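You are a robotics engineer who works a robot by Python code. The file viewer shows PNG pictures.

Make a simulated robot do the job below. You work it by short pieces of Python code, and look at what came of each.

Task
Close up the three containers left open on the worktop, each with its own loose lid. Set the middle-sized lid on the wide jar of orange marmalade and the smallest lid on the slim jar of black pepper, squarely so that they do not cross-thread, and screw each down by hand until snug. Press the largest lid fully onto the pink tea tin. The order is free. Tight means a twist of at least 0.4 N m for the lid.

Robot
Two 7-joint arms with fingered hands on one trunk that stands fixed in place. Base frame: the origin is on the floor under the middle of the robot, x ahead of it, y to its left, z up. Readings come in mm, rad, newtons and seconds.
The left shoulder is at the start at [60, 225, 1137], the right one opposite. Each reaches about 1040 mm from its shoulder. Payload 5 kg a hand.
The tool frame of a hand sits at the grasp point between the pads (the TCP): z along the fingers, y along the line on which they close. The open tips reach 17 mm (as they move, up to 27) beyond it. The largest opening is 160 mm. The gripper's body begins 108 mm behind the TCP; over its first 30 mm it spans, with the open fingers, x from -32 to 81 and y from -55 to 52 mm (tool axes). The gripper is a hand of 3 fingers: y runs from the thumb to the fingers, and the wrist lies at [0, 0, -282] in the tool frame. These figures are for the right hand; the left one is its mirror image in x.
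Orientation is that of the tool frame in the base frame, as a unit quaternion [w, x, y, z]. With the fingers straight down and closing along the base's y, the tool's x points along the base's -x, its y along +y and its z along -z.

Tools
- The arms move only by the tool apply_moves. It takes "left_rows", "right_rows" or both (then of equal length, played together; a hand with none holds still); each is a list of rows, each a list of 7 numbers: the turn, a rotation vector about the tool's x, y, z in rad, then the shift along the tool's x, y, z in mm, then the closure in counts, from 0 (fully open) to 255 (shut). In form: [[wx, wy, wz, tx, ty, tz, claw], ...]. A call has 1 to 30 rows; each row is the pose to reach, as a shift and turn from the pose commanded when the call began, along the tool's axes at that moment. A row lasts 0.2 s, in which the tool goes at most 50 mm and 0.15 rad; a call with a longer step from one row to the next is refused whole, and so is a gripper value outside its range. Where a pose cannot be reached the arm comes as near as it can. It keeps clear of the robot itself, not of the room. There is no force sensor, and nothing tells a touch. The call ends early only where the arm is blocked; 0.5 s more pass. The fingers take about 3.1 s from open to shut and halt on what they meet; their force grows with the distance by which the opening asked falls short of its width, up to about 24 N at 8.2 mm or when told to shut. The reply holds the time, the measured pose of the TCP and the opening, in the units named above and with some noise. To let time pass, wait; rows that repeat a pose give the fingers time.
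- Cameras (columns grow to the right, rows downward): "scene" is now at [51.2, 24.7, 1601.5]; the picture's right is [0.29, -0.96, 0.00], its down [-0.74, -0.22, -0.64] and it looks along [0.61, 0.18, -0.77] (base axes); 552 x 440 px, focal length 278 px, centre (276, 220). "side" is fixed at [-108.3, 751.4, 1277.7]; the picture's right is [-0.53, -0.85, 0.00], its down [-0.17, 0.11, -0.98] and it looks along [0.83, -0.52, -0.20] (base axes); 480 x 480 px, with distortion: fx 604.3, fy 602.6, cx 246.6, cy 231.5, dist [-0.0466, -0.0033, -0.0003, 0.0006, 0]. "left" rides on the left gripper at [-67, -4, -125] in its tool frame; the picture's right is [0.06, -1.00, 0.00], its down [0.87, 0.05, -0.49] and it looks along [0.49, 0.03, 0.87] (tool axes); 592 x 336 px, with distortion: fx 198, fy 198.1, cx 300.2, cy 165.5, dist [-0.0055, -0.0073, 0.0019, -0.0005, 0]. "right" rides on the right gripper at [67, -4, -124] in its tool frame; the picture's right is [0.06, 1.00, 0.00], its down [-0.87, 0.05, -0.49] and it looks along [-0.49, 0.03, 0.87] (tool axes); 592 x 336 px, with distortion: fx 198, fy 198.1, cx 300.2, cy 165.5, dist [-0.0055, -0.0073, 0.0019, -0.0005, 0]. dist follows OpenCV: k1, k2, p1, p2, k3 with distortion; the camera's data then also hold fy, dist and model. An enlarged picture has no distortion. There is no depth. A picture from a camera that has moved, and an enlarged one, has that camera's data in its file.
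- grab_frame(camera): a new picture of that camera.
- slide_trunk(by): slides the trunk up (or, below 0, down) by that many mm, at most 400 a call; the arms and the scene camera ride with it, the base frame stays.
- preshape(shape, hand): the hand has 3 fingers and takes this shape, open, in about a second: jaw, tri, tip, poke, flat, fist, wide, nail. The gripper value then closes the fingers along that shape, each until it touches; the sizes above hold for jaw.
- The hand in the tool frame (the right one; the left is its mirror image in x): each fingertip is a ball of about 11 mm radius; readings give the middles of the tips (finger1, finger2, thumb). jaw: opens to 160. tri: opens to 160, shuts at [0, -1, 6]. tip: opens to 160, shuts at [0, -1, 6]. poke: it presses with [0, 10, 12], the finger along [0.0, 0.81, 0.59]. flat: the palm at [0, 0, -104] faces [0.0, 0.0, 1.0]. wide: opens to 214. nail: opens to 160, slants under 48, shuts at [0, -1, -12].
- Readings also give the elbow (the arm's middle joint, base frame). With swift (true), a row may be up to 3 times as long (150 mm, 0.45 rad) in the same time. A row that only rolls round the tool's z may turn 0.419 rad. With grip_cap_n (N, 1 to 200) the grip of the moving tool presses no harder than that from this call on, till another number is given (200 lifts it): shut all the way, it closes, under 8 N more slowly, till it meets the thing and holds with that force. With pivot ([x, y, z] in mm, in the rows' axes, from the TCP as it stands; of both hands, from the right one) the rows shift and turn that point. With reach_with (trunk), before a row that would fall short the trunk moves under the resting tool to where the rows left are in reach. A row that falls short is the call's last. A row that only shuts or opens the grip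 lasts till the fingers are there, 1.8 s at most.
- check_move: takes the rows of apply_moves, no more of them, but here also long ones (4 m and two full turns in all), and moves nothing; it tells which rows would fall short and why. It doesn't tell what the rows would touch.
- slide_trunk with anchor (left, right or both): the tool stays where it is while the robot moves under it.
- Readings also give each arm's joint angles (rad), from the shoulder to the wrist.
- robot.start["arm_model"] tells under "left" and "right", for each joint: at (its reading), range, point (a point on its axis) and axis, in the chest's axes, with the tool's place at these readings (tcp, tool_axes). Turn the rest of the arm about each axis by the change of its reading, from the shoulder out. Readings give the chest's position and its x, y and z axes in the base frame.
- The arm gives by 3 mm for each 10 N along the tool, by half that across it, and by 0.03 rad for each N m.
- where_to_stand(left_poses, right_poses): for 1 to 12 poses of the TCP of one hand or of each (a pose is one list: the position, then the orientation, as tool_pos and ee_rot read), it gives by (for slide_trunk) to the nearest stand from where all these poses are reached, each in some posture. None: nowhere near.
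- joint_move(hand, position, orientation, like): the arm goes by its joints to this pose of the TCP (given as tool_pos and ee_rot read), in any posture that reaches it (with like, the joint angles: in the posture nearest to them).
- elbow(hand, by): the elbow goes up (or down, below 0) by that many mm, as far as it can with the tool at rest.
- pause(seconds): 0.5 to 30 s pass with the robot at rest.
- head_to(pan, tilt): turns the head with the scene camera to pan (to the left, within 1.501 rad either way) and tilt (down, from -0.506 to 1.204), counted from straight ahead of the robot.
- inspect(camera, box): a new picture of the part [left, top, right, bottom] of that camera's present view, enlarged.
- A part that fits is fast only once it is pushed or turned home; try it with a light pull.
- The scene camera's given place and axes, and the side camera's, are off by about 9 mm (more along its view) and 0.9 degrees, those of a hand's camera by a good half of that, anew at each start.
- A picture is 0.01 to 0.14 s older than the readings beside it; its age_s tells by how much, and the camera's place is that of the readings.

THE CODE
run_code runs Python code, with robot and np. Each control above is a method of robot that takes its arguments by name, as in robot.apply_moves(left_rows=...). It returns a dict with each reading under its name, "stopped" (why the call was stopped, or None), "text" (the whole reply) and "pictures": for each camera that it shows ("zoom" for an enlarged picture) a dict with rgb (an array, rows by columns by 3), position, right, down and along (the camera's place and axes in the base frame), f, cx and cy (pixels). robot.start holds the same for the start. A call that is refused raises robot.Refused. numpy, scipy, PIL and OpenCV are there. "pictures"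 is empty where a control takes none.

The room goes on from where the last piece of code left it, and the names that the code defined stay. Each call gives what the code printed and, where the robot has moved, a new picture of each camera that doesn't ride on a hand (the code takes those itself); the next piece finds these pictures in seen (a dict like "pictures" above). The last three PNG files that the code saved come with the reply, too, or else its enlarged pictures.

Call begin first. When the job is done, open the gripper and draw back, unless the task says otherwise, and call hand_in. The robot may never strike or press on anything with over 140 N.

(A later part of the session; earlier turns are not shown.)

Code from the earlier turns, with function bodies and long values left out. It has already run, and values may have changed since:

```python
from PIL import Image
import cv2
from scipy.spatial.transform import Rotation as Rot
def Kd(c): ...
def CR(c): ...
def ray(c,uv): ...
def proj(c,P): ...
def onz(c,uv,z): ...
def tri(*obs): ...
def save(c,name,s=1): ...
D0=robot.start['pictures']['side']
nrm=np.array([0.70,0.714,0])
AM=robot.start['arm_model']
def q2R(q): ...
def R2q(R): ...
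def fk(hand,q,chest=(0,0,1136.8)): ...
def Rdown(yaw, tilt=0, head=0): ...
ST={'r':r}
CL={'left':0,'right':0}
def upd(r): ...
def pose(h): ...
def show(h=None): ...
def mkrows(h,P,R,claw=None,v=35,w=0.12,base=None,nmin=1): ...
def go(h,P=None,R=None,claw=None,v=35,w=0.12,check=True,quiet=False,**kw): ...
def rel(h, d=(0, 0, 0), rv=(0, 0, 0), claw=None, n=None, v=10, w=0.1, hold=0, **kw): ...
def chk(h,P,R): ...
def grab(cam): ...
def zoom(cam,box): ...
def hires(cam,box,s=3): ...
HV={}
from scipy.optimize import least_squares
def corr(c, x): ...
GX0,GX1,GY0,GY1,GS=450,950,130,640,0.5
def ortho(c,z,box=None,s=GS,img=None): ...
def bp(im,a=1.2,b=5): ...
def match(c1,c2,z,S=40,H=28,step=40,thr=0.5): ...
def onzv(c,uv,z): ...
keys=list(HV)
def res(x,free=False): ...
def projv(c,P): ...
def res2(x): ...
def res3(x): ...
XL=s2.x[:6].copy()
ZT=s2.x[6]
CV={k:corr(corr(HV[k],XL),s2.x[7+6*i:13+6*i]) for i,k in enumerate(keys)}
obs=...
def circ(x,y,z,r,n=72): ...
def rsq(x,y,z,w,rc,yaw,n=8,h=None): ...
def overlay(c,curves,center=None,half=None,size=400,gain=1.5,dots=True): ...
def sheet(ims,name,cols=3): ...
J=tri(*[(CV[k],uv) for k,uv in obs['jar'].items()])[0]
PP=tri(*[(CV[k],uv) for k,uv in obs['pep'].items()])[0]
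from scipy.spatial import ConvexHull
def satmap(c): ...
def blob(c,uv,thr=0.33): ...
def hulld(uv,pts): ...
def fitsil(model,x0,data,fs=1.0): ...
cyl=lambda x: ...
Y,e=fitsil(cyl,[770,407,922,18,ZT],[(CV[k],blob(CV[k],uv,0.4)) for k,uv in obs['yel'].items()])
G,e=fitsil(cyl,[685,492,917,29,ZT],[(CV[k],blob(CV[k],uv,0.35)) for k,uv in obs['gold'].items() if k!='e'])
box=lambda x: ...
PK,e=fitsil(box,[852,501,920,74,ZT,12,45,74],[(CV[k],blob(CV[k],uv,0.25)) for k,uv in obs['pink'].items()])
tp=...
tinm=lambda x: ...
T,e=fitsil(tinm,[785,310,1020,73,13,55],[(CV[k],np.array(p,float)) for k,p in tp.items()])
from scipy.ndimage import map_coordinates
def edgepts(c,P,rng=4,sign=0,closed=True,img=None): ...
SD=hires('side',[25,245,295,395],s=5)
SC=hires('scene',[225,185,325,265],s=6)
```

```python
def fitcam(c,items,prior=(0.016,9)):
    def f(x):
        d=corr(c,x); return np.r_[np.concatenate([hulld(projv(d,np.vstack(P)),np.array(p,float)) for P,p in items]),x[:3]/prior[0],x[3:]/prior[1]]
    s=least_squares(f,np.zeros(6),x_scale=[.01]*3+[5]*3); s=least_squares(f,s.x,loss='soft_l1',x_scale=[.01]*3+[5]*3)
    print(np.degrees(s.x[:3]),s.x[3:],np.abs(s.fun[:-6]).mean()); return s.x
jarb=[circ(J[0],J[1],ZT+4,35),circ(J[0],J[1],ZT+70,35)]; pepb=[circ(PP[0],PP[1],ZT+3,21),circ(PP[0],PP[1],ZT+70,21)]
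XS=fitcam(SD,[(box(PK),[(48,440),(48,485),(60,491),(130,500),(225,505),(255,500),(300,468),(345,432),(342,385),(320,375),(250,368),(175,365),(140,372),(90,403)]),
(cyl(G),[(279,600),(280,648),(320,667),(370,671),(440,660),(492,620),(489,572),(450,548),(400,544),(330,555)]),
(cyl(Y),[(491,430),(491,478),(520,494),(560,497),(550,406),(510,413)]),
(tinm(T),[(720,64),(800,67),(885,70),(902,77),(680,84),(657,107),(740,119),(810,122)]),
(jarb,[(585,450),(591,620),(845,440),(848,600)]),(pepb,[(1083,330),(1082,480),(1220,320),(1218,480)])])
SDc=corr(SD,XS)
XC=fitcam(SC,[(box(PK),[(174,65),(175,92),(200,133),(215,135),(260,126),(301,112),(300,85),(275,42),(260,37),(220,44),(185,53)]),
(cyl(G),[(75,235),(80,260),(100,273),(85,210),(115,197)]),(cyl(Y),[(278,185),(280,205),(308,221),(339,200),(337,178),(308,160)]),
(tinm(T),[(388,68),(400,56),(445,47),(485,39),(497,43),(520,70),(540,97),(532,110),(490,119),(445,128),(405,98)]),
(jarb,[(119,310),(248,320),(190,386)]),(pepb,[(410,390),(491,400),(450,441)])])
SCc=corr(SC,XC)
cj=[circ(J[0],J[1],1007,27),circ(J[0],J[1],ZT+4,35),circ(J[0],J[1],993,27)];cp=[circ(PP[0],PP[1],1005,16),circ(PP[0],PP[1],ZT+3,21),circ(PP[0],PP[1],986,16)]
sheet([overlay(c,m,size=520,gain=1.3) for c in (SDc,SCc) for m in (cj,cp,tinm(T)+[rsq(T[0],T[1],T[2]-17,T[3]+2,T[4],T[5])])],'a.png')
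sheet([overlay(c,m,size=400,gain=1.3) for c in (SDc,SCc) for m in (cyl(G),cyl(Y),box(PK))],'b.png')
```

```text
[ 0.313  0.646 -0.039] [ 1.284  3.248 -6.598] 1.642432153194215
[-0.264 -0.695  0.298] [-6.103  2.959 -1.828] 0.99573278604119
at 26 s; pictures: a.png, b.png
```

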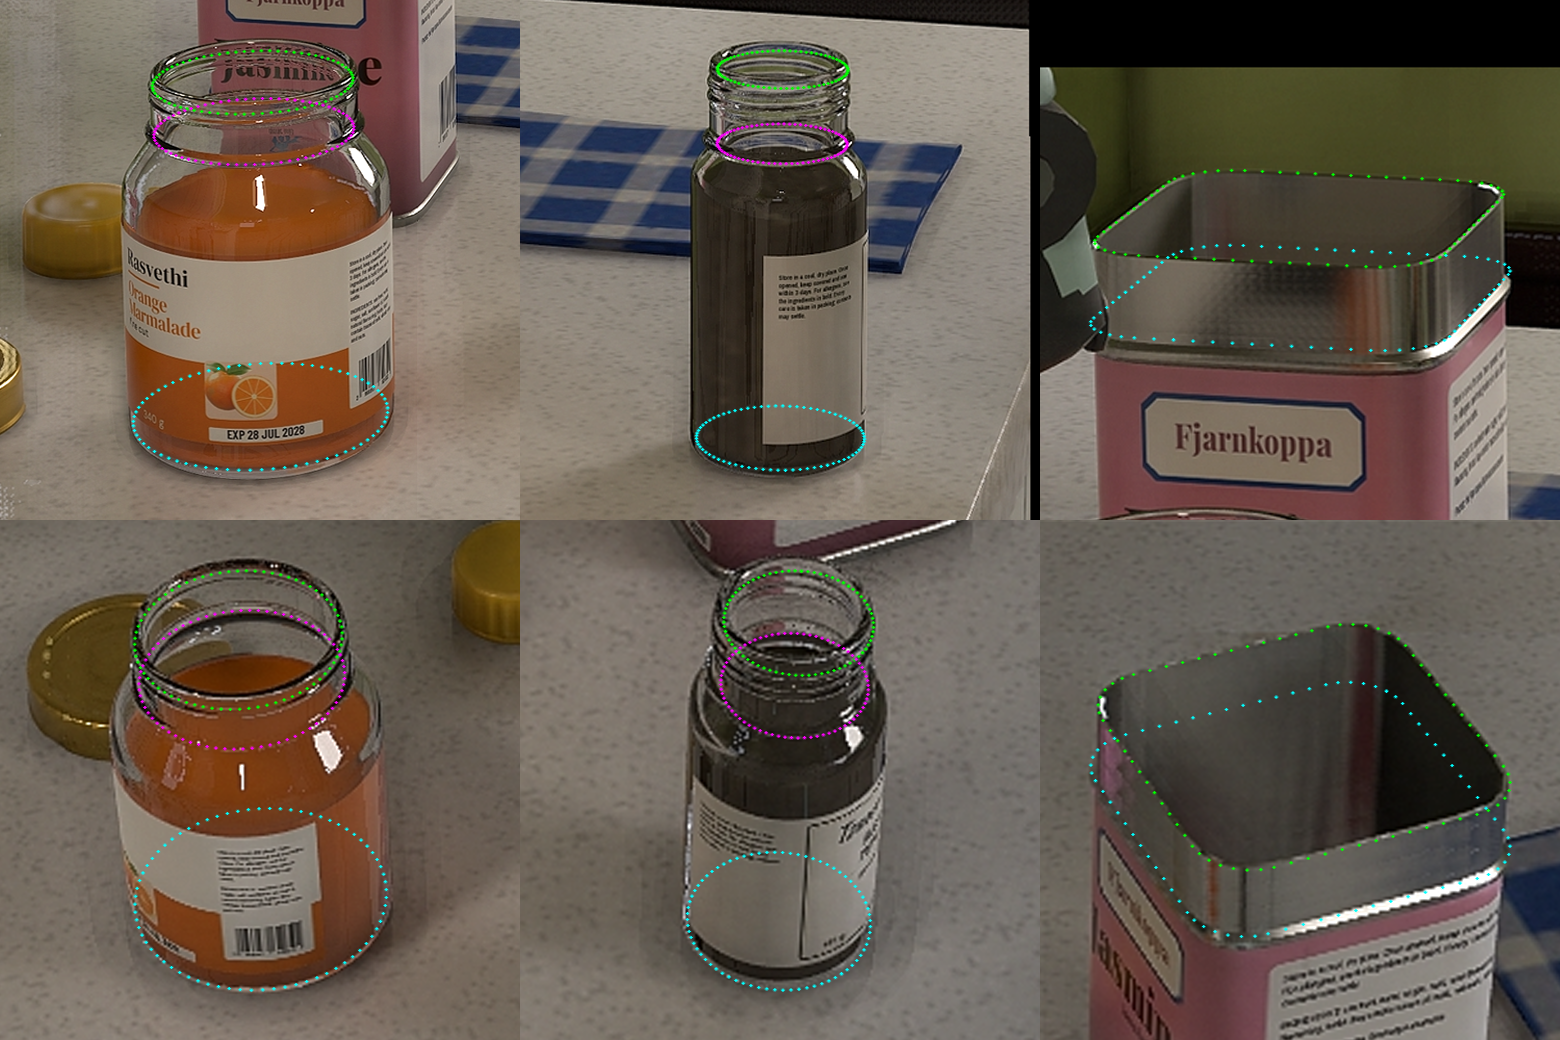

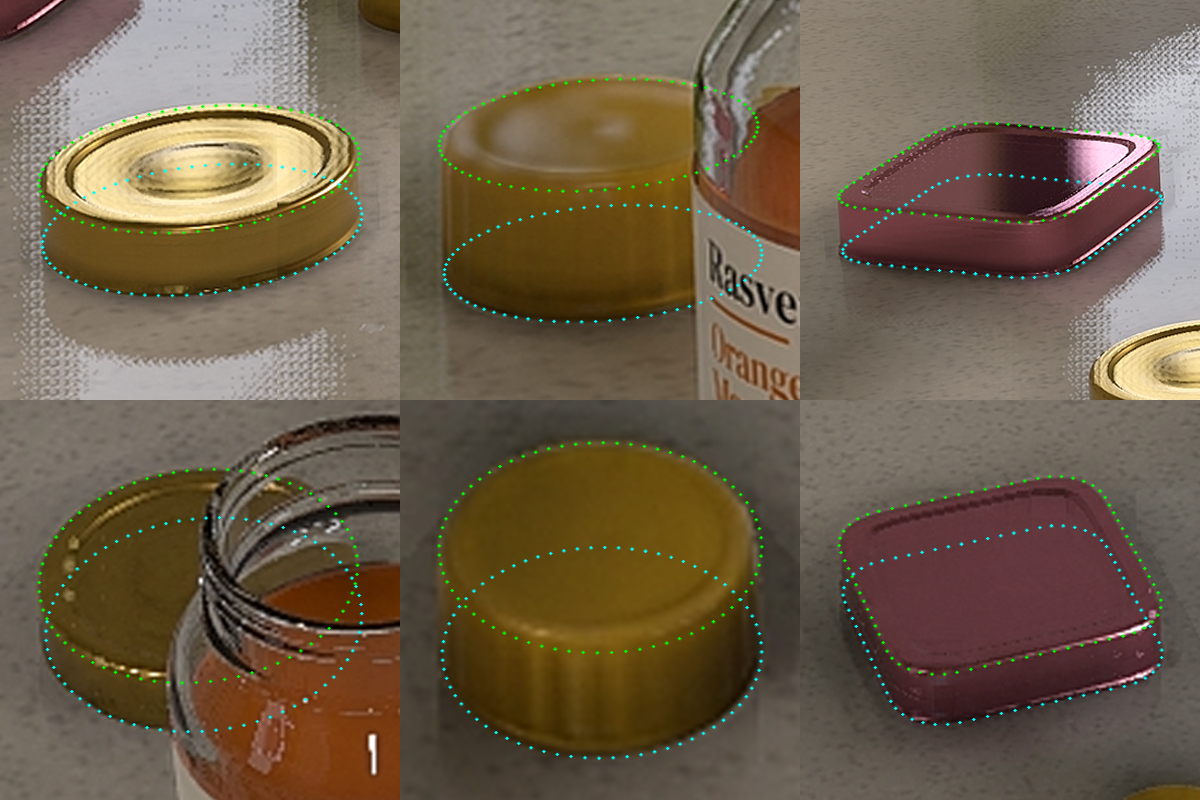

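```python
JZ=1009.5;PZ=1007.5
for k,uv,z in [('a',(312,880),925),('e',(1085,365),925),('d',(652,732),925),('a',(1020,300),ZT),('a',(450,928),ZT),('c',(780,30),ZT),('c',(588,920),ZT)]:
    p=onz(CV[k],uv,z);print(k,p,p@nrm)
za=zoom('side',[0,0,120,120]);zb=zoom('scene',[180,20,300,115])
for c in (0,64,110,128,145,160,175,190,205):
    r=rel('left',claw=c,hold=1); print(c,r['left_opening'],r['left_fingertips'])
r=upd(robot.preshape(shape='tri',hand='left'))
for c in (110,160,190):
    r=rel('left',claw=c,hold=1); print('tri',c,r['left_opening'],r['left_fingertips'])
r=upd(robot.preshape(shape='jaw',hand='left'));CL['left']=0
```

```text
a [471.193 459.445 925.   ] 657.878388108616
e [616.196 608.557 925.   ] 865.8470409128228
d [617.137 605.299 925.   ] 864.1798370175972
a [756.852  63.622 906.309] 575.2219436893405
a [430.717 388.215 906.309] 578.6876262796918
c [742.333  77.47  906.309] 574.9466163287979
c [398.248 422.644 906.309] 580.5413399048587
0 160.0 [[-14.6, 91.1, 5.8], [15.4, 91.0, 5.9], [-0.4, -92.1, 5.1]]
64 118.7 [[-14.7, 69.3, 7.2], [14.8, 70.0, 7.3], [0.2, -70.9, 4.6]]
110 92.1 [[-15.3, 56.3, 7.4], [15.5, 55.7, 7.2], [0.2, -58.1, 5.1]]
128 79.7 [[-14.5, 49.9, 6.1], [14.7, 50.3, 6.5], [0.4, -51.7, 4.8]]
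145 69.3 [[-15.2, 44.9, 7.9], [15.0, 45.1, 7.0], [-0.3, -47.1, 4.8]]
160 59.6 [[-15.4, 39.8, 5.7], [14.7, 40.0, 6.1], [-0.3, -41.2, 3.2]]
175 48.6 [[-15.0, 35.2, 7.4], [14.6, 35.2, 6.7], [-0.1, -37.2, 5.4]]
190 40.3 [[-15.0, 30.5, 6.0], [14.9, 29.8, 5.2], [0.7, -31.9, 4.8]]
205 31.0 [[-14.7, 26.1, 5.0], [14.4, 25.0, 6.3], [0.2, -28.0, 5.0]]
tri 110 90.2 [[-15.2, 56.4, 6.2], [15.0, 55.2, 6.1], [0.1, -57.1, 4.8]]
tri 160 58.8 [[-15.0, 39.9, 5.3], [15.9, 40.4, 5.9], [0.2, -41.6, 5.0]]
tri 190 38.5 [[-15.2, 28.4, 6.0], [15.2, 28.9, 5.8], [0.6, -29.3, 4.0]]
at 44 s; pictures: scene, side, 088_zoom.png, 089_zoom.png
```

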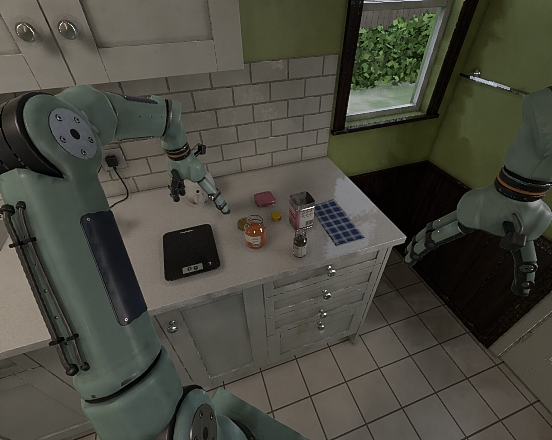

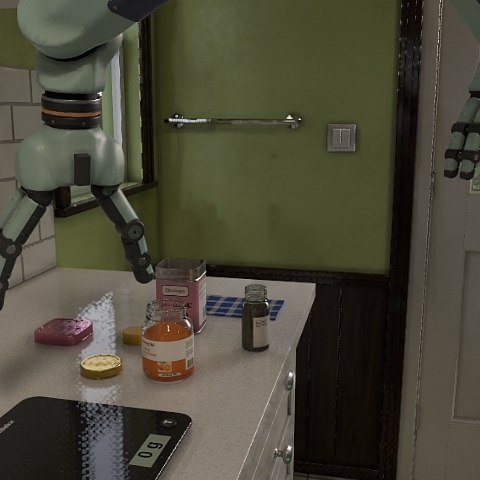

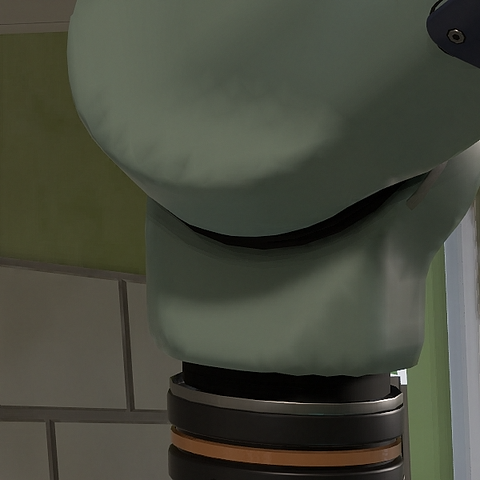

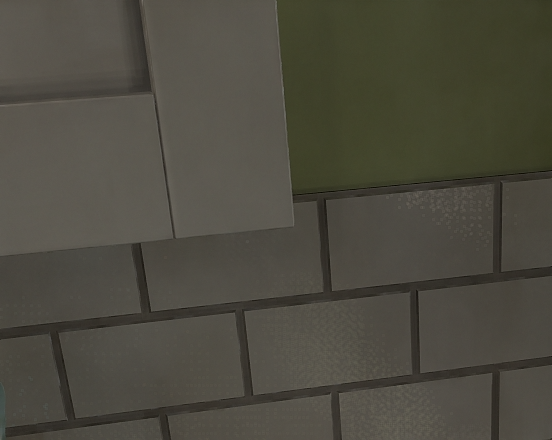

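```python
pc=tri((corr(zb,XC),(294,226)),(corr(D0,XS),(46,5)));print(pc,pc[0]@nrm)
def cl(w): return float(np.clip((160-w)*255/160,0,255))
go('left',[640,520,1060],Rdown(52),claw=cl(82)); show('left')
```

```text
(array([ 787.943,  512.45 , 1419.242]), [6.0, 6.0]) 917.4497704969516
left at [ 638.8  520.4 1059.4] err [-1.2  0.4 -0.6] ang [ 0.05  -0.103  0.049] open 82.4
left t 45.6 p [ 638.8  520.4 1059.4] z [ 0.002  0.001 -1.   ] y [-0.787  0.616 -0.001] open 82.4 q [ 0.262  0.609 -0.15   1.115 -0.702  1.545  1.698] elb [ 311.   399.  1401.2] stop None
at 46 s; pictures: scene, side
```

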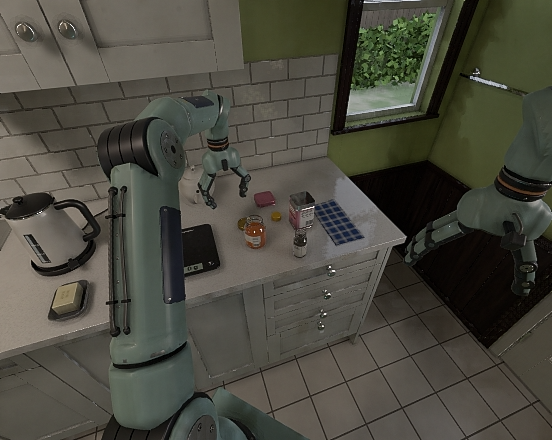

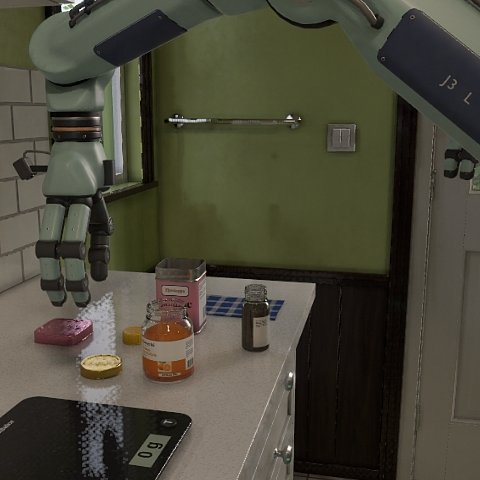

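```python
go('left',[685.5,491.6,1010],Rdown(52)); go('left',[685.5,491.6,946],Rdown(52),v=15); show('left')
def L(box=(200,90,400,240),s=3):
    return corr(hires('left',list(box),s),XL)
def Sd(P,half=48):
    uv=proj(corr(D0,XS),P)[0]; return corr(zoom('side',[uv[0]-half,uv[1]-half,uv[0]+half,uv[1]+half]),XS)
def Sc(P,half=46):
    c=grab('scene'); uv=proj(corr(c,XC),P)[0]; return corr(zoom('scene',[uv[0]-half,uv[1]-half*440/552,uv[0]+half,uv[1]+half*440/552]),XC)
def tips(h):
    p,R=pose(h); return p+np.array(ST['r'][h+'_fingertips'])@R.T
def balls(c,h):
    out=[]
    for t in tips(h):
        v=t-c['position'];v/=np.linalg.norm(v);a=np.cross(v,[0.3,0.2,1]);a/=np.linalg.norm(a);b=np.cross(v,a)
        an=np.linspace(0,2*np.pi,30,endpoint=False); out.append(t+11*(np.outer(np.cos(an),a)+np.outer(np.sin(an),b)))
    return [np.vstack(out)]
c=L((150,80,450,260)); d=Sd([685,492,930])
print(tips('left'))
sheet([overlay(c,cyl(G)+balls(c,'left'),size=700),overlay(d,cyl(G)+balls(d,'left'),size=700)],'a.png',2)
```

```text
left at [ 685.2  490.8 1008.2] err [-0.3 -0.8 -1.8] ang [0.    0.    0.202] open 82.3
left at [685.5 492.8 946.6] err [0.  1.2 0.6] ang [ 0.05  -0.103 -0.311] open 82.3
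left t 48.2 p [685.5 492.8 946.6] z [ 0.002  0.001 -1.   ] y [-0.791  0.611 -0.001] open 82.3 q [ 0.281  0.801 -0.113  1.091 -0.651  1.347  1.847] elb [ 362.5  396.5 1343.8] stop None
[[654.166 535.978 940.282]
 [636.147 512.493 940.529]
 [727.554 460.7   941.647]]
at 48 s; pictures: scene, side, a.png
```

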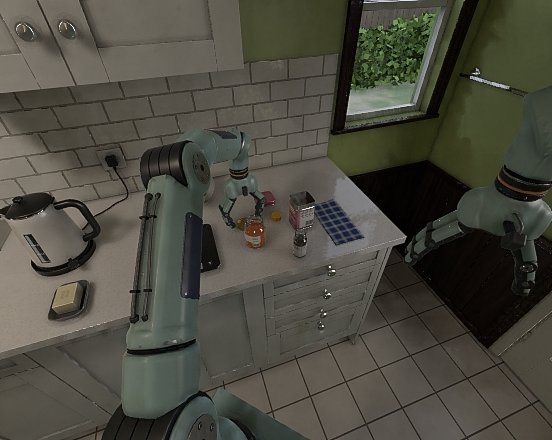

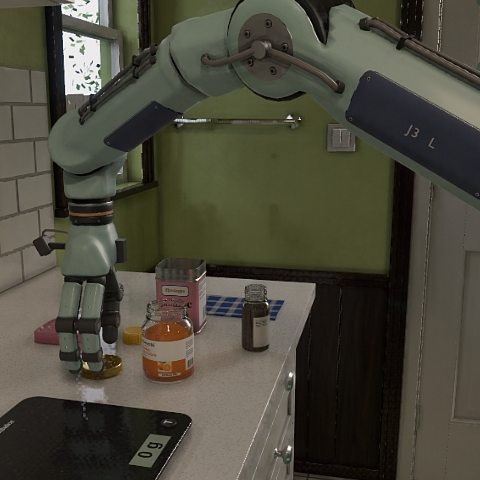

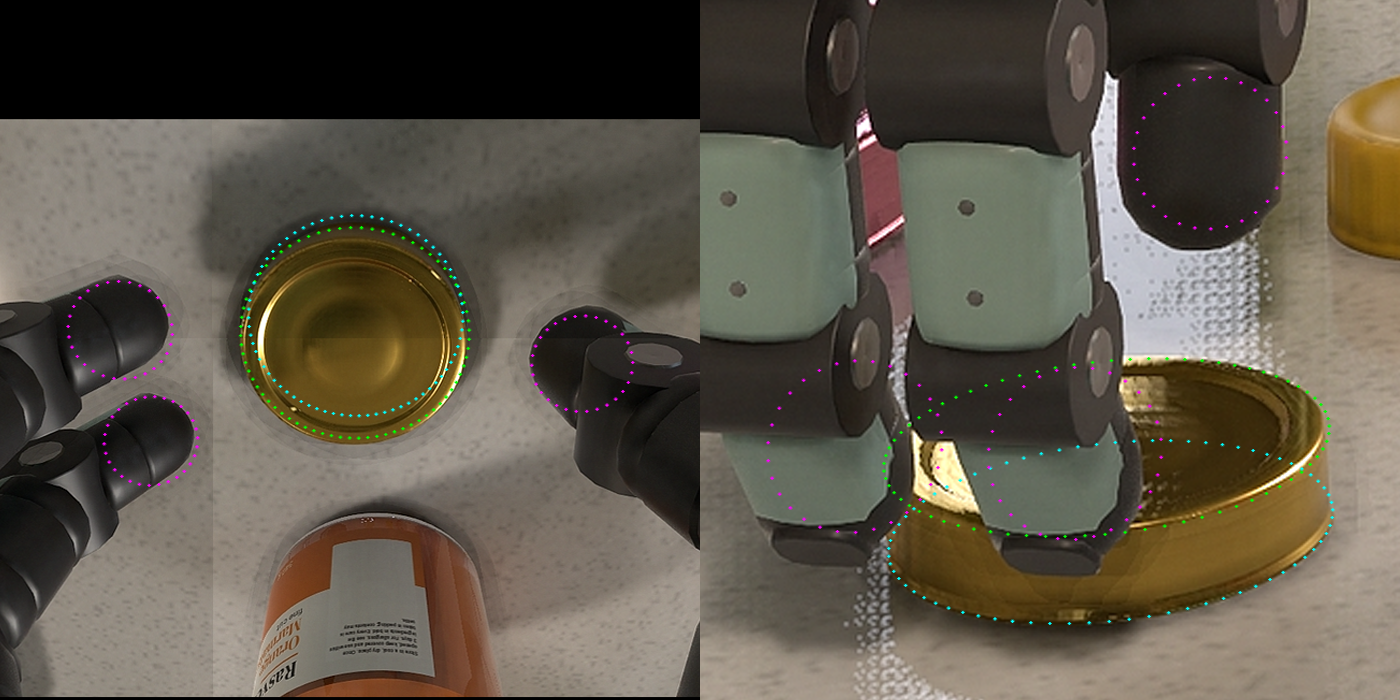

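```python
def cmask(o):
    f=o.astype(np.float32); g=f.mean(2); sat=(f.max(2)-f.min(2))/(f.max(2)+5)
    l=cv2.GaussianBlur(g,(0,0),4); sd=np.sqrt(cv2.GaussianBlur((g-l)**2,(0,0),3))/(l+3)
    m=((l>45)&(cv2.GaussianBlur(sat,(0,0),2)<0.22)&(sd<0.06)&(sd>0.006)).astype(np.uint8)
    return cv2.erode(m,np.ones((9,9)))>0
num=0;den=0
for k in keys:
    o=ortho(CV[k],ZT); m=cmask(o)
    X,Yg=np.meshgrid(GX1-np.arange(o.shape[0])*GS,GY1-np.arange(o.shape[1])*GS,indexing='ij')
    Q=(np.stack([X,Yg,np.full_like(X,ZT)],-1)-CV[k]['position'])@CR(CV[k]).T
    w=m*(300/np.maximum(Q[...,2],50))**4*((X*0.7+Yg*0.714)>585)
    num=num+bp(o)*w;den=den+w
MAP=(num/np.maximum(den,1e-6)).astype(np.float32); MAPM=den>0.05
Image.fromarray(np.clip(128+MAP*2500,0,255).astype(np.uint8)).save('a.png')
def localize(c,S=16,H=18,step=20,thr=0.55,prior=(0.004,2.),verbose=True):
    for it in range(2):
        o=ortho(c,ZT); b=bp(o); m=cmask(o)&MAPM; uv=[];Pw=[]
        for i in range(H+S,b.shape[0]-H-S,step):
            for j in range(H+S,b.shape[1]-H-S,step):
                if m[i-H:i+H,j-H:j+H].mean()<0.9: continue
                t=cv2.matchTemplate(MAP[i-H-S:i+H+S,j-H-S:j+H+S],b[i-H:i+H,j-H:j+H],cv2.TM_CCOEFF_NORMED)
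                a,e=np.unravel_index(np.argmax(t),t.shape)
                if t[a,e]<thr or min(a,e)<1 or max(a,e)>=2*S: continue
                da=0.5*(t[a-1,e]-t[a+1,e])/(t[a-1,e]-2*t[a,e]+t[a+1,e]); de=0.5*(t[a,e-1]-t[a,e+1])/(t[a,e-1]-2*t[a,e]+t[a,e+1])
                uv.append(projv(c,np.array([GX1-i*GS,GY1-j*GS,ZT]))[0]); Pw.append([GX1-(i+a+da-S)*GS,GY1-(j+e+de-S)*GS,ZT])
        if len(uv)<6: print('localize: few matches',len(uv)); return c
        uv=np.array(uv);Pw=np.array(Pw)
        f=lambda x: np.r_[(projv(corr(c,x),Pw)-uv).ravel()/0.4,x[:3]/prior[0],x[3:]/prior[1]]
        s=least_squares(f,np.zeros(6),loss='soft_l1',x_scale=[.002]*3+[1]*3)
        if it==0: c0=c
        c=corr(c,s.x); S=6
    if verbose: print('loc n',len(uv),'res',round(float(np.median(np.abs(s.fun[:-6]))*.4),2),'dpos',c['position']-c0['position'],'drot mrad',Rot.from_matrix(CR(c).T@CR(c0)).as_rotvec()*1000)
    return c
# camera in the tool frame (mean over the calibration views)
ts=[];Rs=[]
for k in keys:
    st=HV[k]['state']; p=np.array(st['left_tool_pos']);R=q2R(st['left_ee_rot']); ts.append(R.T@(CV[k]['position']-p)); Rs.append(R.T@CR(CV[k]).T)
CAMT={'left':(np.mean(ts,0),Rot.from_matrix(Rs).mean().as_matrix())}; print(CAMT,np.std(ts,0))
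def toolof(c,h='left'):
    t,Rc=CAMT[h]; R=CR(c).T@Rc.T; return c['position']-R@t,R
cc=localize(c); p,R=toolof(cc); print(p,R[:,2],R[:,1],pose('left')[0])
sheet([overlay(cc,cyl(G),size=600)],'b.png',1)
```

```text
{'left': (array([ -66.861,   -7.568, -124.908]), array([[ 0.066,  0.873,  0.484],
       [-0.998,  0.057,  0.033],
       [ 0.001, -0.485,  0.875]]))} [0.683 0.982 0.661]
loc n 98 res 0.04 dpos [ 1.229  1.375 -0.891] drot mrad [-0.633 -0.548  0.982]
[687.327 494.459 946.431] [ 0.001  0.002 -1.   ] [-0.791  0.612  0.   ] [685.5 492.8 946.6]
at 48 s; pictures: a.png, b.png
```

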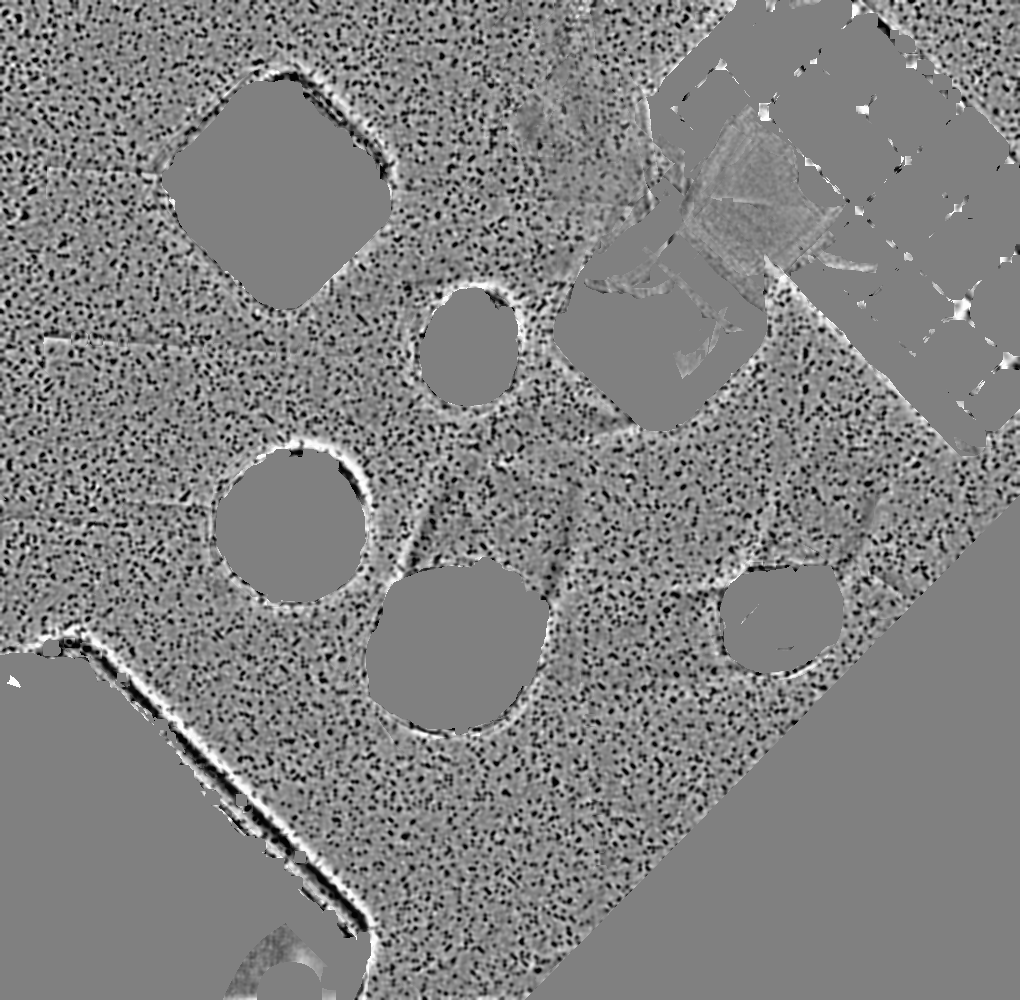

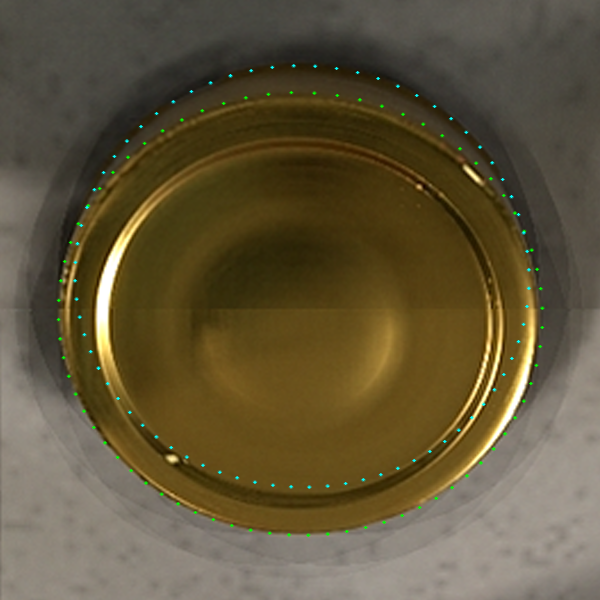

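```python
EST={}
def fix(box=(205,30,395,240),s=3,verbose=True):
    c=localize(L(box,s),verbose=verbose); EST['left']=toolof(c); p,R=EST['left']
    if verbose: print('  true tool',p,'z',R[:,2],'yaw',round(np.degrees(np.arctan2(R[1,1],R[0,1]))-90,2),'read',pose('left')[0])
    return c
def to(h,P=None,R=None,claw=None,v=12,w=0.1,hold=1,**kw):
    p0,R0=EST[h]; P=p0 if P is None else np.array(P,float); R=R0 if R is None else R
    rows=mkrows(h,P,R,claw,v,w,base=(p0,R0)); rows+=[rows[-1]]*hold
    assert len(rows)<=30
    r=upd(robot.apply_moves(**{h+'_rows':rows},**kw))
    if claw is not None: CL[h]=claw
    if r['stopped']: print('STOPPED',r['stopped'])
    EST[h]=(P,R); return r
EST['left']=toolof(cc)
to('left',[685.6,491.6,930],Rdown(52),claw=cl(76),v=6); c=fix()
for i in range(3):
    rel('left',[0,0,-1.5],hold=1); c=fix(); print(ST['r']['left_fingertips'])
d=Sd([685,492,930]);sheet([overlay(c,cyl(G)+balls(c,'left'),size=700),overlay(d,cyl(G)+balls(d,'left'),size=700)],'a.png',2)
```

```text
loc n 54 res 0.07 dpos [ 1.381  1.847 -2.202] drot mrad [-0.337 -1.    -0.044]
  true tool [685.019 490.523 930.573] z [-0.004 -0.001 -1.   ] yaw 52.06 read [683.1 488.4 932.3]
loc n 50 res 0.06 dpos [ 0.428  2.028 -1.196] drot mrad [-1.156  0.609  0.877]
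  true tool [685.4   490.594 929.007] z [-0.004 -0.002 -1.   ] yaw 52.04 read [683.2 488.8 931. ]
[[-15.1, 48.3, 5.5], [15.1, 49.6, 6.0], [0.0, -49.9, 4.9]]
loc n 56 res 0.05 dpos [-0.44   1.292 -1.028] drot mrad [ 0.995 -1.195  0.39 ]
  true tool [685.549 490.774 927.462] z [-0.004 -0.001 -1.   ] yaw 52.04 read [682.9 488.5 927.9]
[[-15.1, 48.3, 5.5], [15.1, 49.6, 6.0], [0.0, -49.9, 4.9]]
loc n 58 res 0.07 dpos [ 1.595  2.682 -0.347] drot mrad [ 0.611 -1.328 -0.403]
  true tool [685.464 490.69  926.991] z [-0.006  0.001 -1.   ] yaw 52.05 read [682.8 488.4 927.5]
[[-15.1, 48.3, 5.5], [15.1, 49.6, 6.0], [0.0, -49.9, 4.9]]
at 51 s; pictures: scene, side, a.png
```

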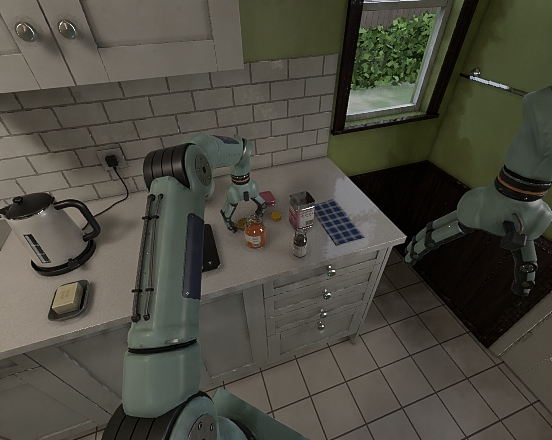

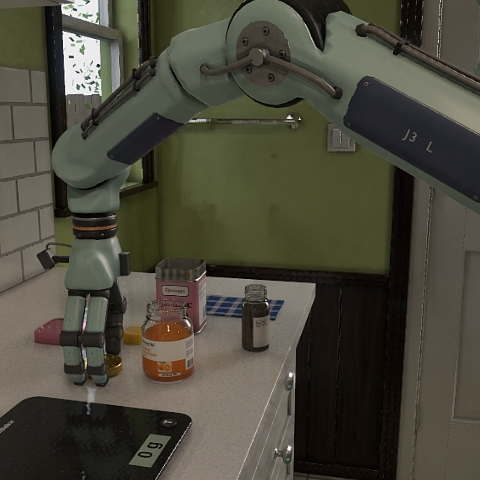

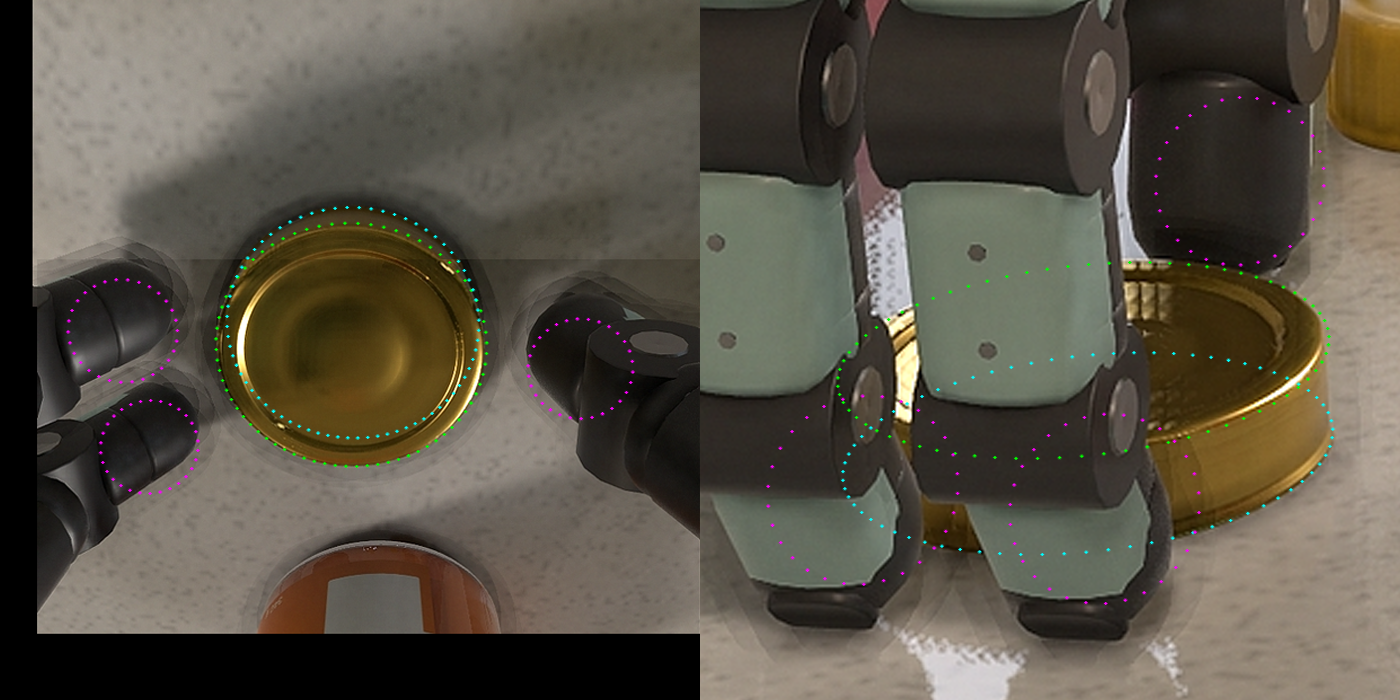

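```python
rel('left',[0,0,1.2])
r=rel('left',claw=255,hold=2,grip_cap_n=12); print(r['left_opening'],r['left_fingertips'])
r=upd(robot.pause(seconds=0.6)); print(r['left_opening'],r['left_fingertips'])
c0=fix()
r=rel('left',[0,0,20],v=5,hold=1); print(r['left_opening'],r['left_fingertips'])
c=fix(); d=Sd([685,492,935])
G2=G+[0,0,20,0,20]
sheet([overlay(c0,cyl(G),size=520),overlay(c,cyl(G2),size=520),overlay(d,cyl(G2),size=520)],'a.png',3)
```

```text
53.6 [[-15.0, 38.3, 6.8], [14.8, 37.0, 6.1], [0.3, -36.6, 4.0]]
53.6 [[-15.0, 38.3, 6.8], [14.8, 37.0, 6.1], [0.3, -36.6, 4.0]]
loc n 42 res 0.08 dpos [ 1.781  2.009 -1.117] drot mrad [ 0.863  1.099 -0.136]
  true tool [685.47  490.843 927.202] z [-0.004 -0.002 -1.   ] yaw 52.04 read [682.8 488.5 927.7]
53.6 [[-15.0, 38.3, 6.8], [14.8, 37.0, 6.1], [0.3, -36.6, 4.0]]
loc n 54 res 0.06 dpos [ 0.992  2.22  -0.963] drot mrad [0.207 0.773 0.622]
  true tool [686.262 490.888 948.144] z [-0.004 -0.002 -1.   ] yaw 52.02 read [684.6 488.  949.1]
at 55 s; pictures: scene, side, a.png
```

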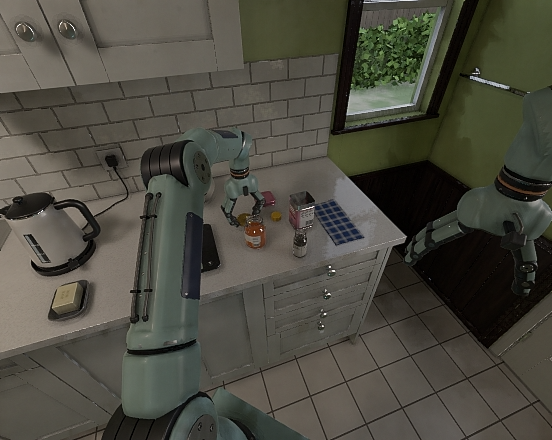

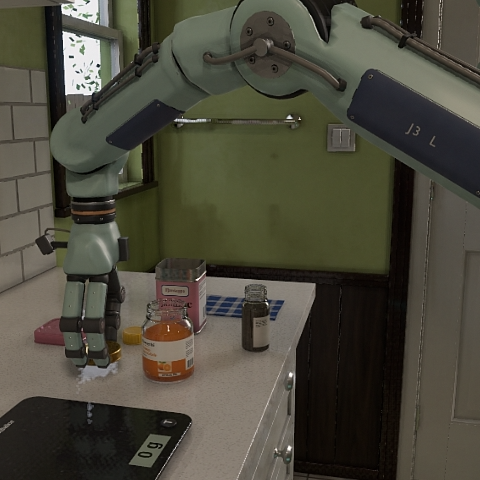

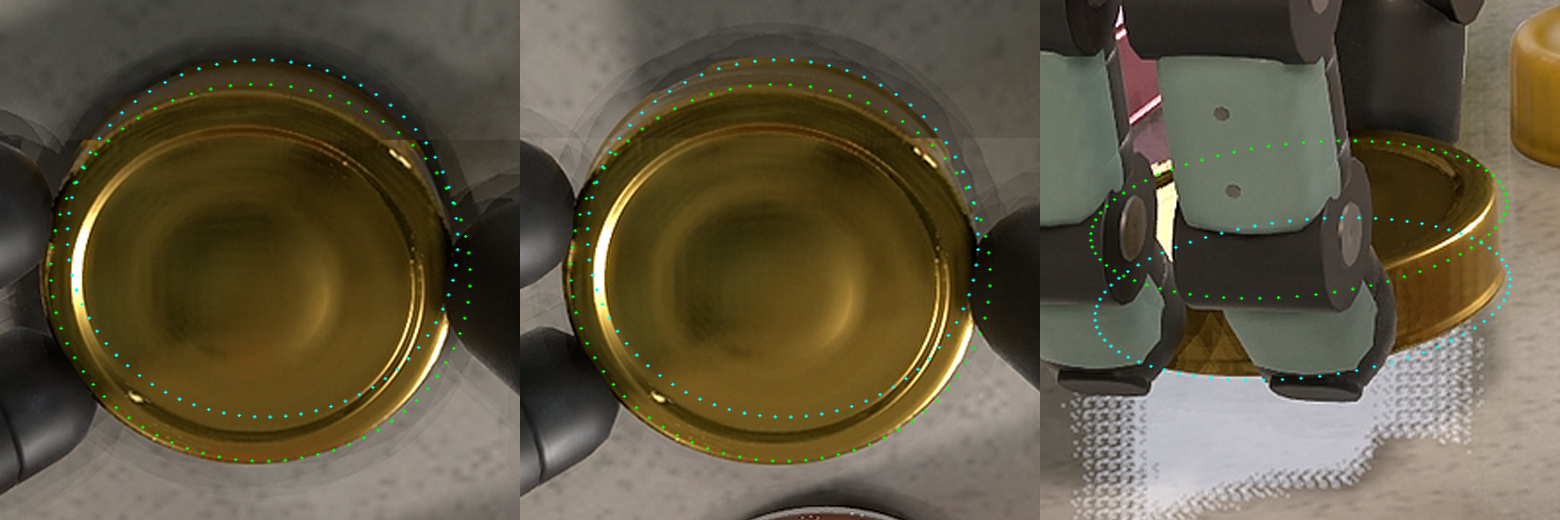

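```python
to('left',[680,486,1048],Rdown(52),v=15)
def Rside(h,p):
    h=np.radians(h);p=np.radians(p); z=np.array([np.cos(h)*np.cos(p),np.sin(h)*np.cos(p),-np.sin(p)]); y=np.array([np.sin(h),-np.cos(h),0]); return np.c_[np.cross(y,z),y,z]
def ik(hand,P,R,q0,w=0.02):
    lo,hi=np.array(AM[hand]['range']).T; ch=ST['r']['chest position']
    def f(q):
        p,Rr,_=fk(hand,q,ch); return np.r_[(p-P)/100,Rot.from_matrix(R.T@Rr).as_rotvec()*3,w*(q-q0)]
    s=least_squares(f,np.clip(q0,lo+.01,hi-.01),bounds=(lo,hi)); return s.x,np.linalg.norm(s.fun[:6])
show()
chk('right',[520,-100,1190],Rdown(-90))
for sg in (1,-1):
    q0=np.array(ST['r']['right_joint angles']);q0[6]+=sg*2.5
    q,e=ik('right',np.array([520,290,1080]),Rside(40,8),q0); print(q,e,fk('right',q)[2][[3,5]])
    q,e=ik('right',np.array([624,414,946]),Rside(40,8),q); print(q,e,fk('right',q)[2][[3,5]])
```

```text
left t 57.2 p [ 677.   484.6 1048.1] z [-0.004 -0.006 -1.   ] y [-0.789  0.614 -0.001] open 53.6 q [ 0.201  0.7   -0.161  1.018 -0.703  1.585  1.737] elb [ 340.5  380.6 1381.6] stop None
right t 57.2 p [ 499.7 -118.7 1189.7] z [ 0.  0. -1.] y [0. 1. 0.] open 160.1 q [-0.449  0.279  0.003  1.677 -0.805  1.618 -1.503] elb [ 193.5 -293.  1513.2] stop None
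every row is in reach
right fingertips at the last pose, as now bent (base frame): [[611.0, -87.0, 1184.0], [611.0, -117.0, 1184.0], [429.0, -101.0, 1185.0]]
[-0.922  0.897 -0.028  2.195  0.663 -1.371  1.683] 0.001319273053354657 [[ 265.1    -47.812 1435.792]
 [ 306.051  109.682 1119.797]]
[-0.875  1.383 -0.066  1.543  0.553 -1.161  1.617] 0.00017978537342075828 [[ 319.42    50.641 1276.583]
 [ 409.952  233.681  985.663]]
[-1.389  0.961 -0.417  2.119 -2.862  1.077 -1.957] 0.48931156086598143 [[ 138.398   26.391 1442.593]
 [ 274.77   158.197 1142.002]]
[-1.535  1.803 -0.981  1.5   -2.862  0.782 -1.066] 0.20467038674783009 [[ 106.058  175.025 1162.157]
 [ 397.188  251.495  973.156]]
at 57 s; pictures: scene, side
```

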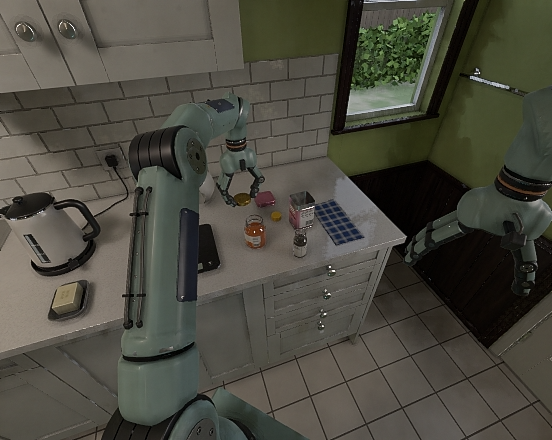

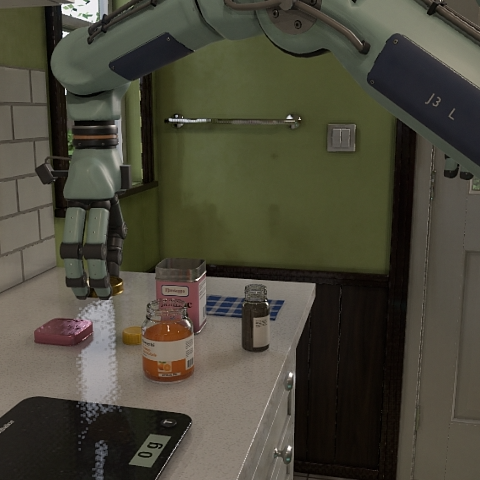

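```python
q0=np.array(ST['r']['right_joint angles'])
Pw=np.array([590,130,1160.]); qw,e=ik('right',Pw,Rside(35,15),np.array([-0.8,0.8,0,2.1,0.66,-1.37,1.68])); print(qw,e)
for t in np.linspace(0,1,7): print(fk('right',q0+(qw-q0)*t)[0])
r=upd(robot.joint_move(hand='right',position=list(map(float,Pw)),orientation=R2q(Rside(35,15)),like=list(map(float,qw)))); show()
```

```text
[-0.696  0.473 -0.088  2.313  0.363 -0.89   1.482] 0.00024565847521937486
[ 501.071 -119.532 1190.247]
[ 532.168  -49.686 1152.102]
[ 553.253   22.493 1129.433]
[ 568.04    83.261 1122.419]
[ 579.74   122.872 1127.792]
[ 588.194  137.358 1141.361]
[ 589.697  129.107 1160.39 ]
left t 63.0 p [ 677.1  484.6 1047.9] z [ 0.004  0.002 -1.   ] y [-0.789  0.615 -0.002] open 53.6 q [ 0.201  0.695 -0.161  1.031 -0.698  1.566  1.747] elb [ 341.   383.7 1382.9] stop None
right t 63.0 p [ 589.   130.1 1159.3] z [ 0.792  0.552 -0.26 ] y [ 0.572 -0.821 -0.002] open 160.1 q [-0.663  0.476 -0.047  2.311  0.379 -0.895  1.461] elb [ 233.8 -215.4 1501.2] stop None
at 63 s; pictures: scene, side
```

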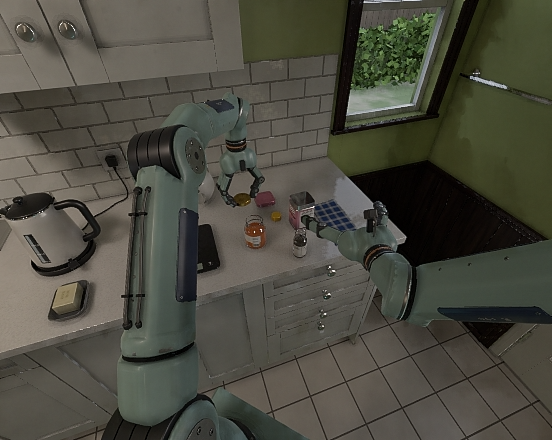

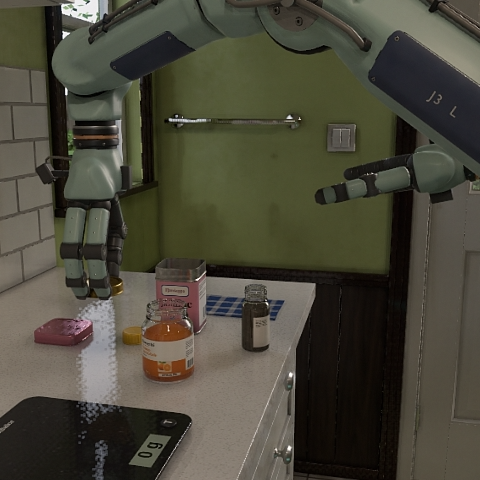

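```python
go('right',[545,320,1075],Rside(40,12),claw=cl(110),v=30); show('right')
RV={}
RV['a']=hires('right',[110,0,490,260]); save(RV['a'],'a.png')
ra=localize(RV['a'],S=30,H=24,thr=0.45,prior=(0.012,6))
```

```text
right at [ 544.4  319.8 1076.9] err [-0.6 -0.2  1.9] ang [ 0.033 -0.02  -0.292] open 109.7
right t 65.1 p [ 544.4  319.8 1076.9] z [ 0.749  0.629 -0.208] y [ 0.644 -0.765  0.005] open 109.7 q [-0.857  0.918  0.049  2.058  0.644 -1.173  1.496] elb [ 280.9  -55.8 1424.5] stop None
loc n 269 res 0.06 dpos [ 2.151 -3.022  0.155] drot mrad [ 4.382 -2.266  2.3  ]
at 65 s; pictures: scene, side, a.png
```

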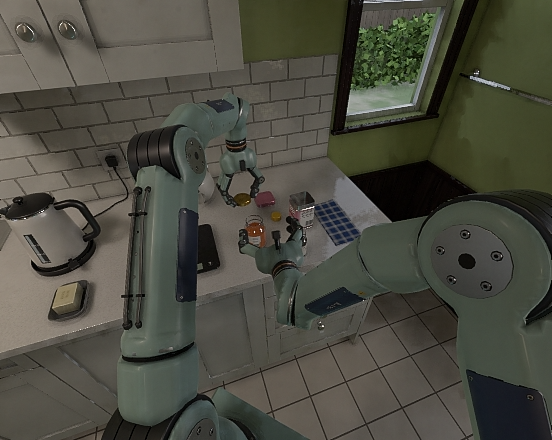

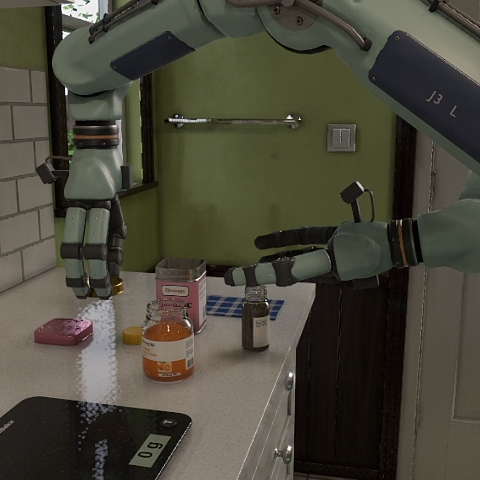

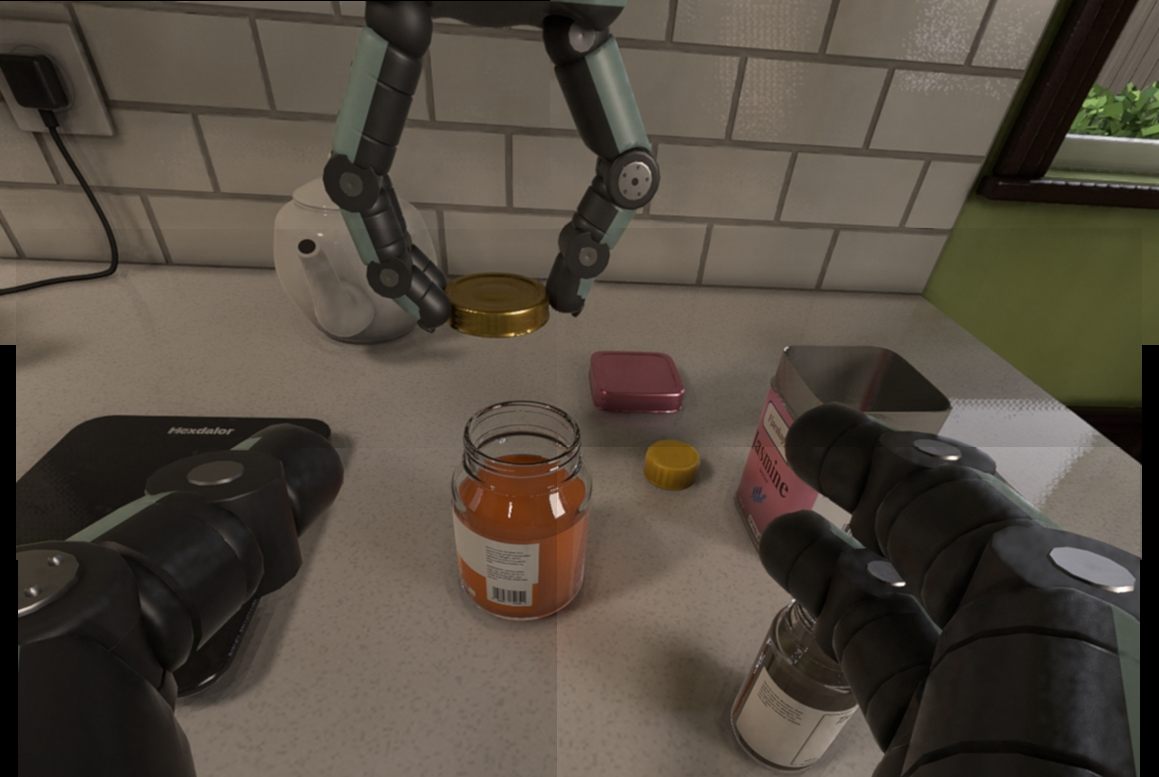

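```python
def mountof(raw,c):
    R=CR(raw);U,_,Vt=np.linalg.svd(R);R=U@Vt
    return np.r_[Rot.from_matrix((CR(c)@R.T).T).as_rotvec(),R@(c['position']-raw['position'])]
XR=mountof(RV['a'],ra);print(XR)
def grid(h,plane,c,rng1,rng2,st=20,pr=None):
    p,R=pr or pose(h); P=[]
    for a in np.arange(rng1[0],rng1[1]+1,st):
        for b in np.arange(rng2[0],rng2[1]+1,st):
            P.append(p+R@(np.array([a,0,b]) if plane=='xz' else np.array([0,a,b])))
    return np.array(P)
def toolview(c,h,plane,rng1,rng2,s=0.4,pr=None):
    p,R=pr or pose(h); a=rng1[1]-np.arange(int((rng1[1]-rng1[0])/s))*s; b=rng2[1]-np.arange(int((rng2[1]-rng2[0])/s))*s
    A,B=np.meshgrid(a,b,indexing='ij'); P=p+A[...,None]*R[:,0 if plane=='xz' else 1]+B[...,None]*R[:,2]
    uv=projv(c,P.reshape(-1,3)).reshape(A.shape+(2,)).astype(np.float32)
    im=cv2.remap(np.clip(c['rgb']*1.6,0,255).astype(np.uint8),uv[...,0],uv[...,1],cv2.INTER_LINEAR)
    for v in range(int(rng1[0]),int(rng1[1])+1,20):
        y=int((rng1[1]-v)/s); cv2.line(im,(0,y),(im.shape[1],y),(255,255,0),1); cv2.putText(im,str(v),(2,y-2),0,0.4,(0,255,255),1)
    for v in range(int(rng2[0]),int(rng2[1])+1,20):
        x=int((rng2[1]-v)/s); cv2.line(im,(x,0),(x,im.shape[0]),(255,255,0),1); cv2.putText(im,str(v),(x+2,12),0,0.4,(0,255,255),1)
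    return im
d=corr(hires('side',[215,165,475,310],3),XS)
Image.fromarray(toolview(d,'right','xz',(-80,120),(-300,40))).save('a.png')
Image.fromarray(toolview(ra,'left','yz',(-120,120),(-160,40))).save('b.png')
```

```text
[ 0.005 -0.003  0.     3.695  0.3   -0.202]
at 65 s; pictures: a.png, b.png
```

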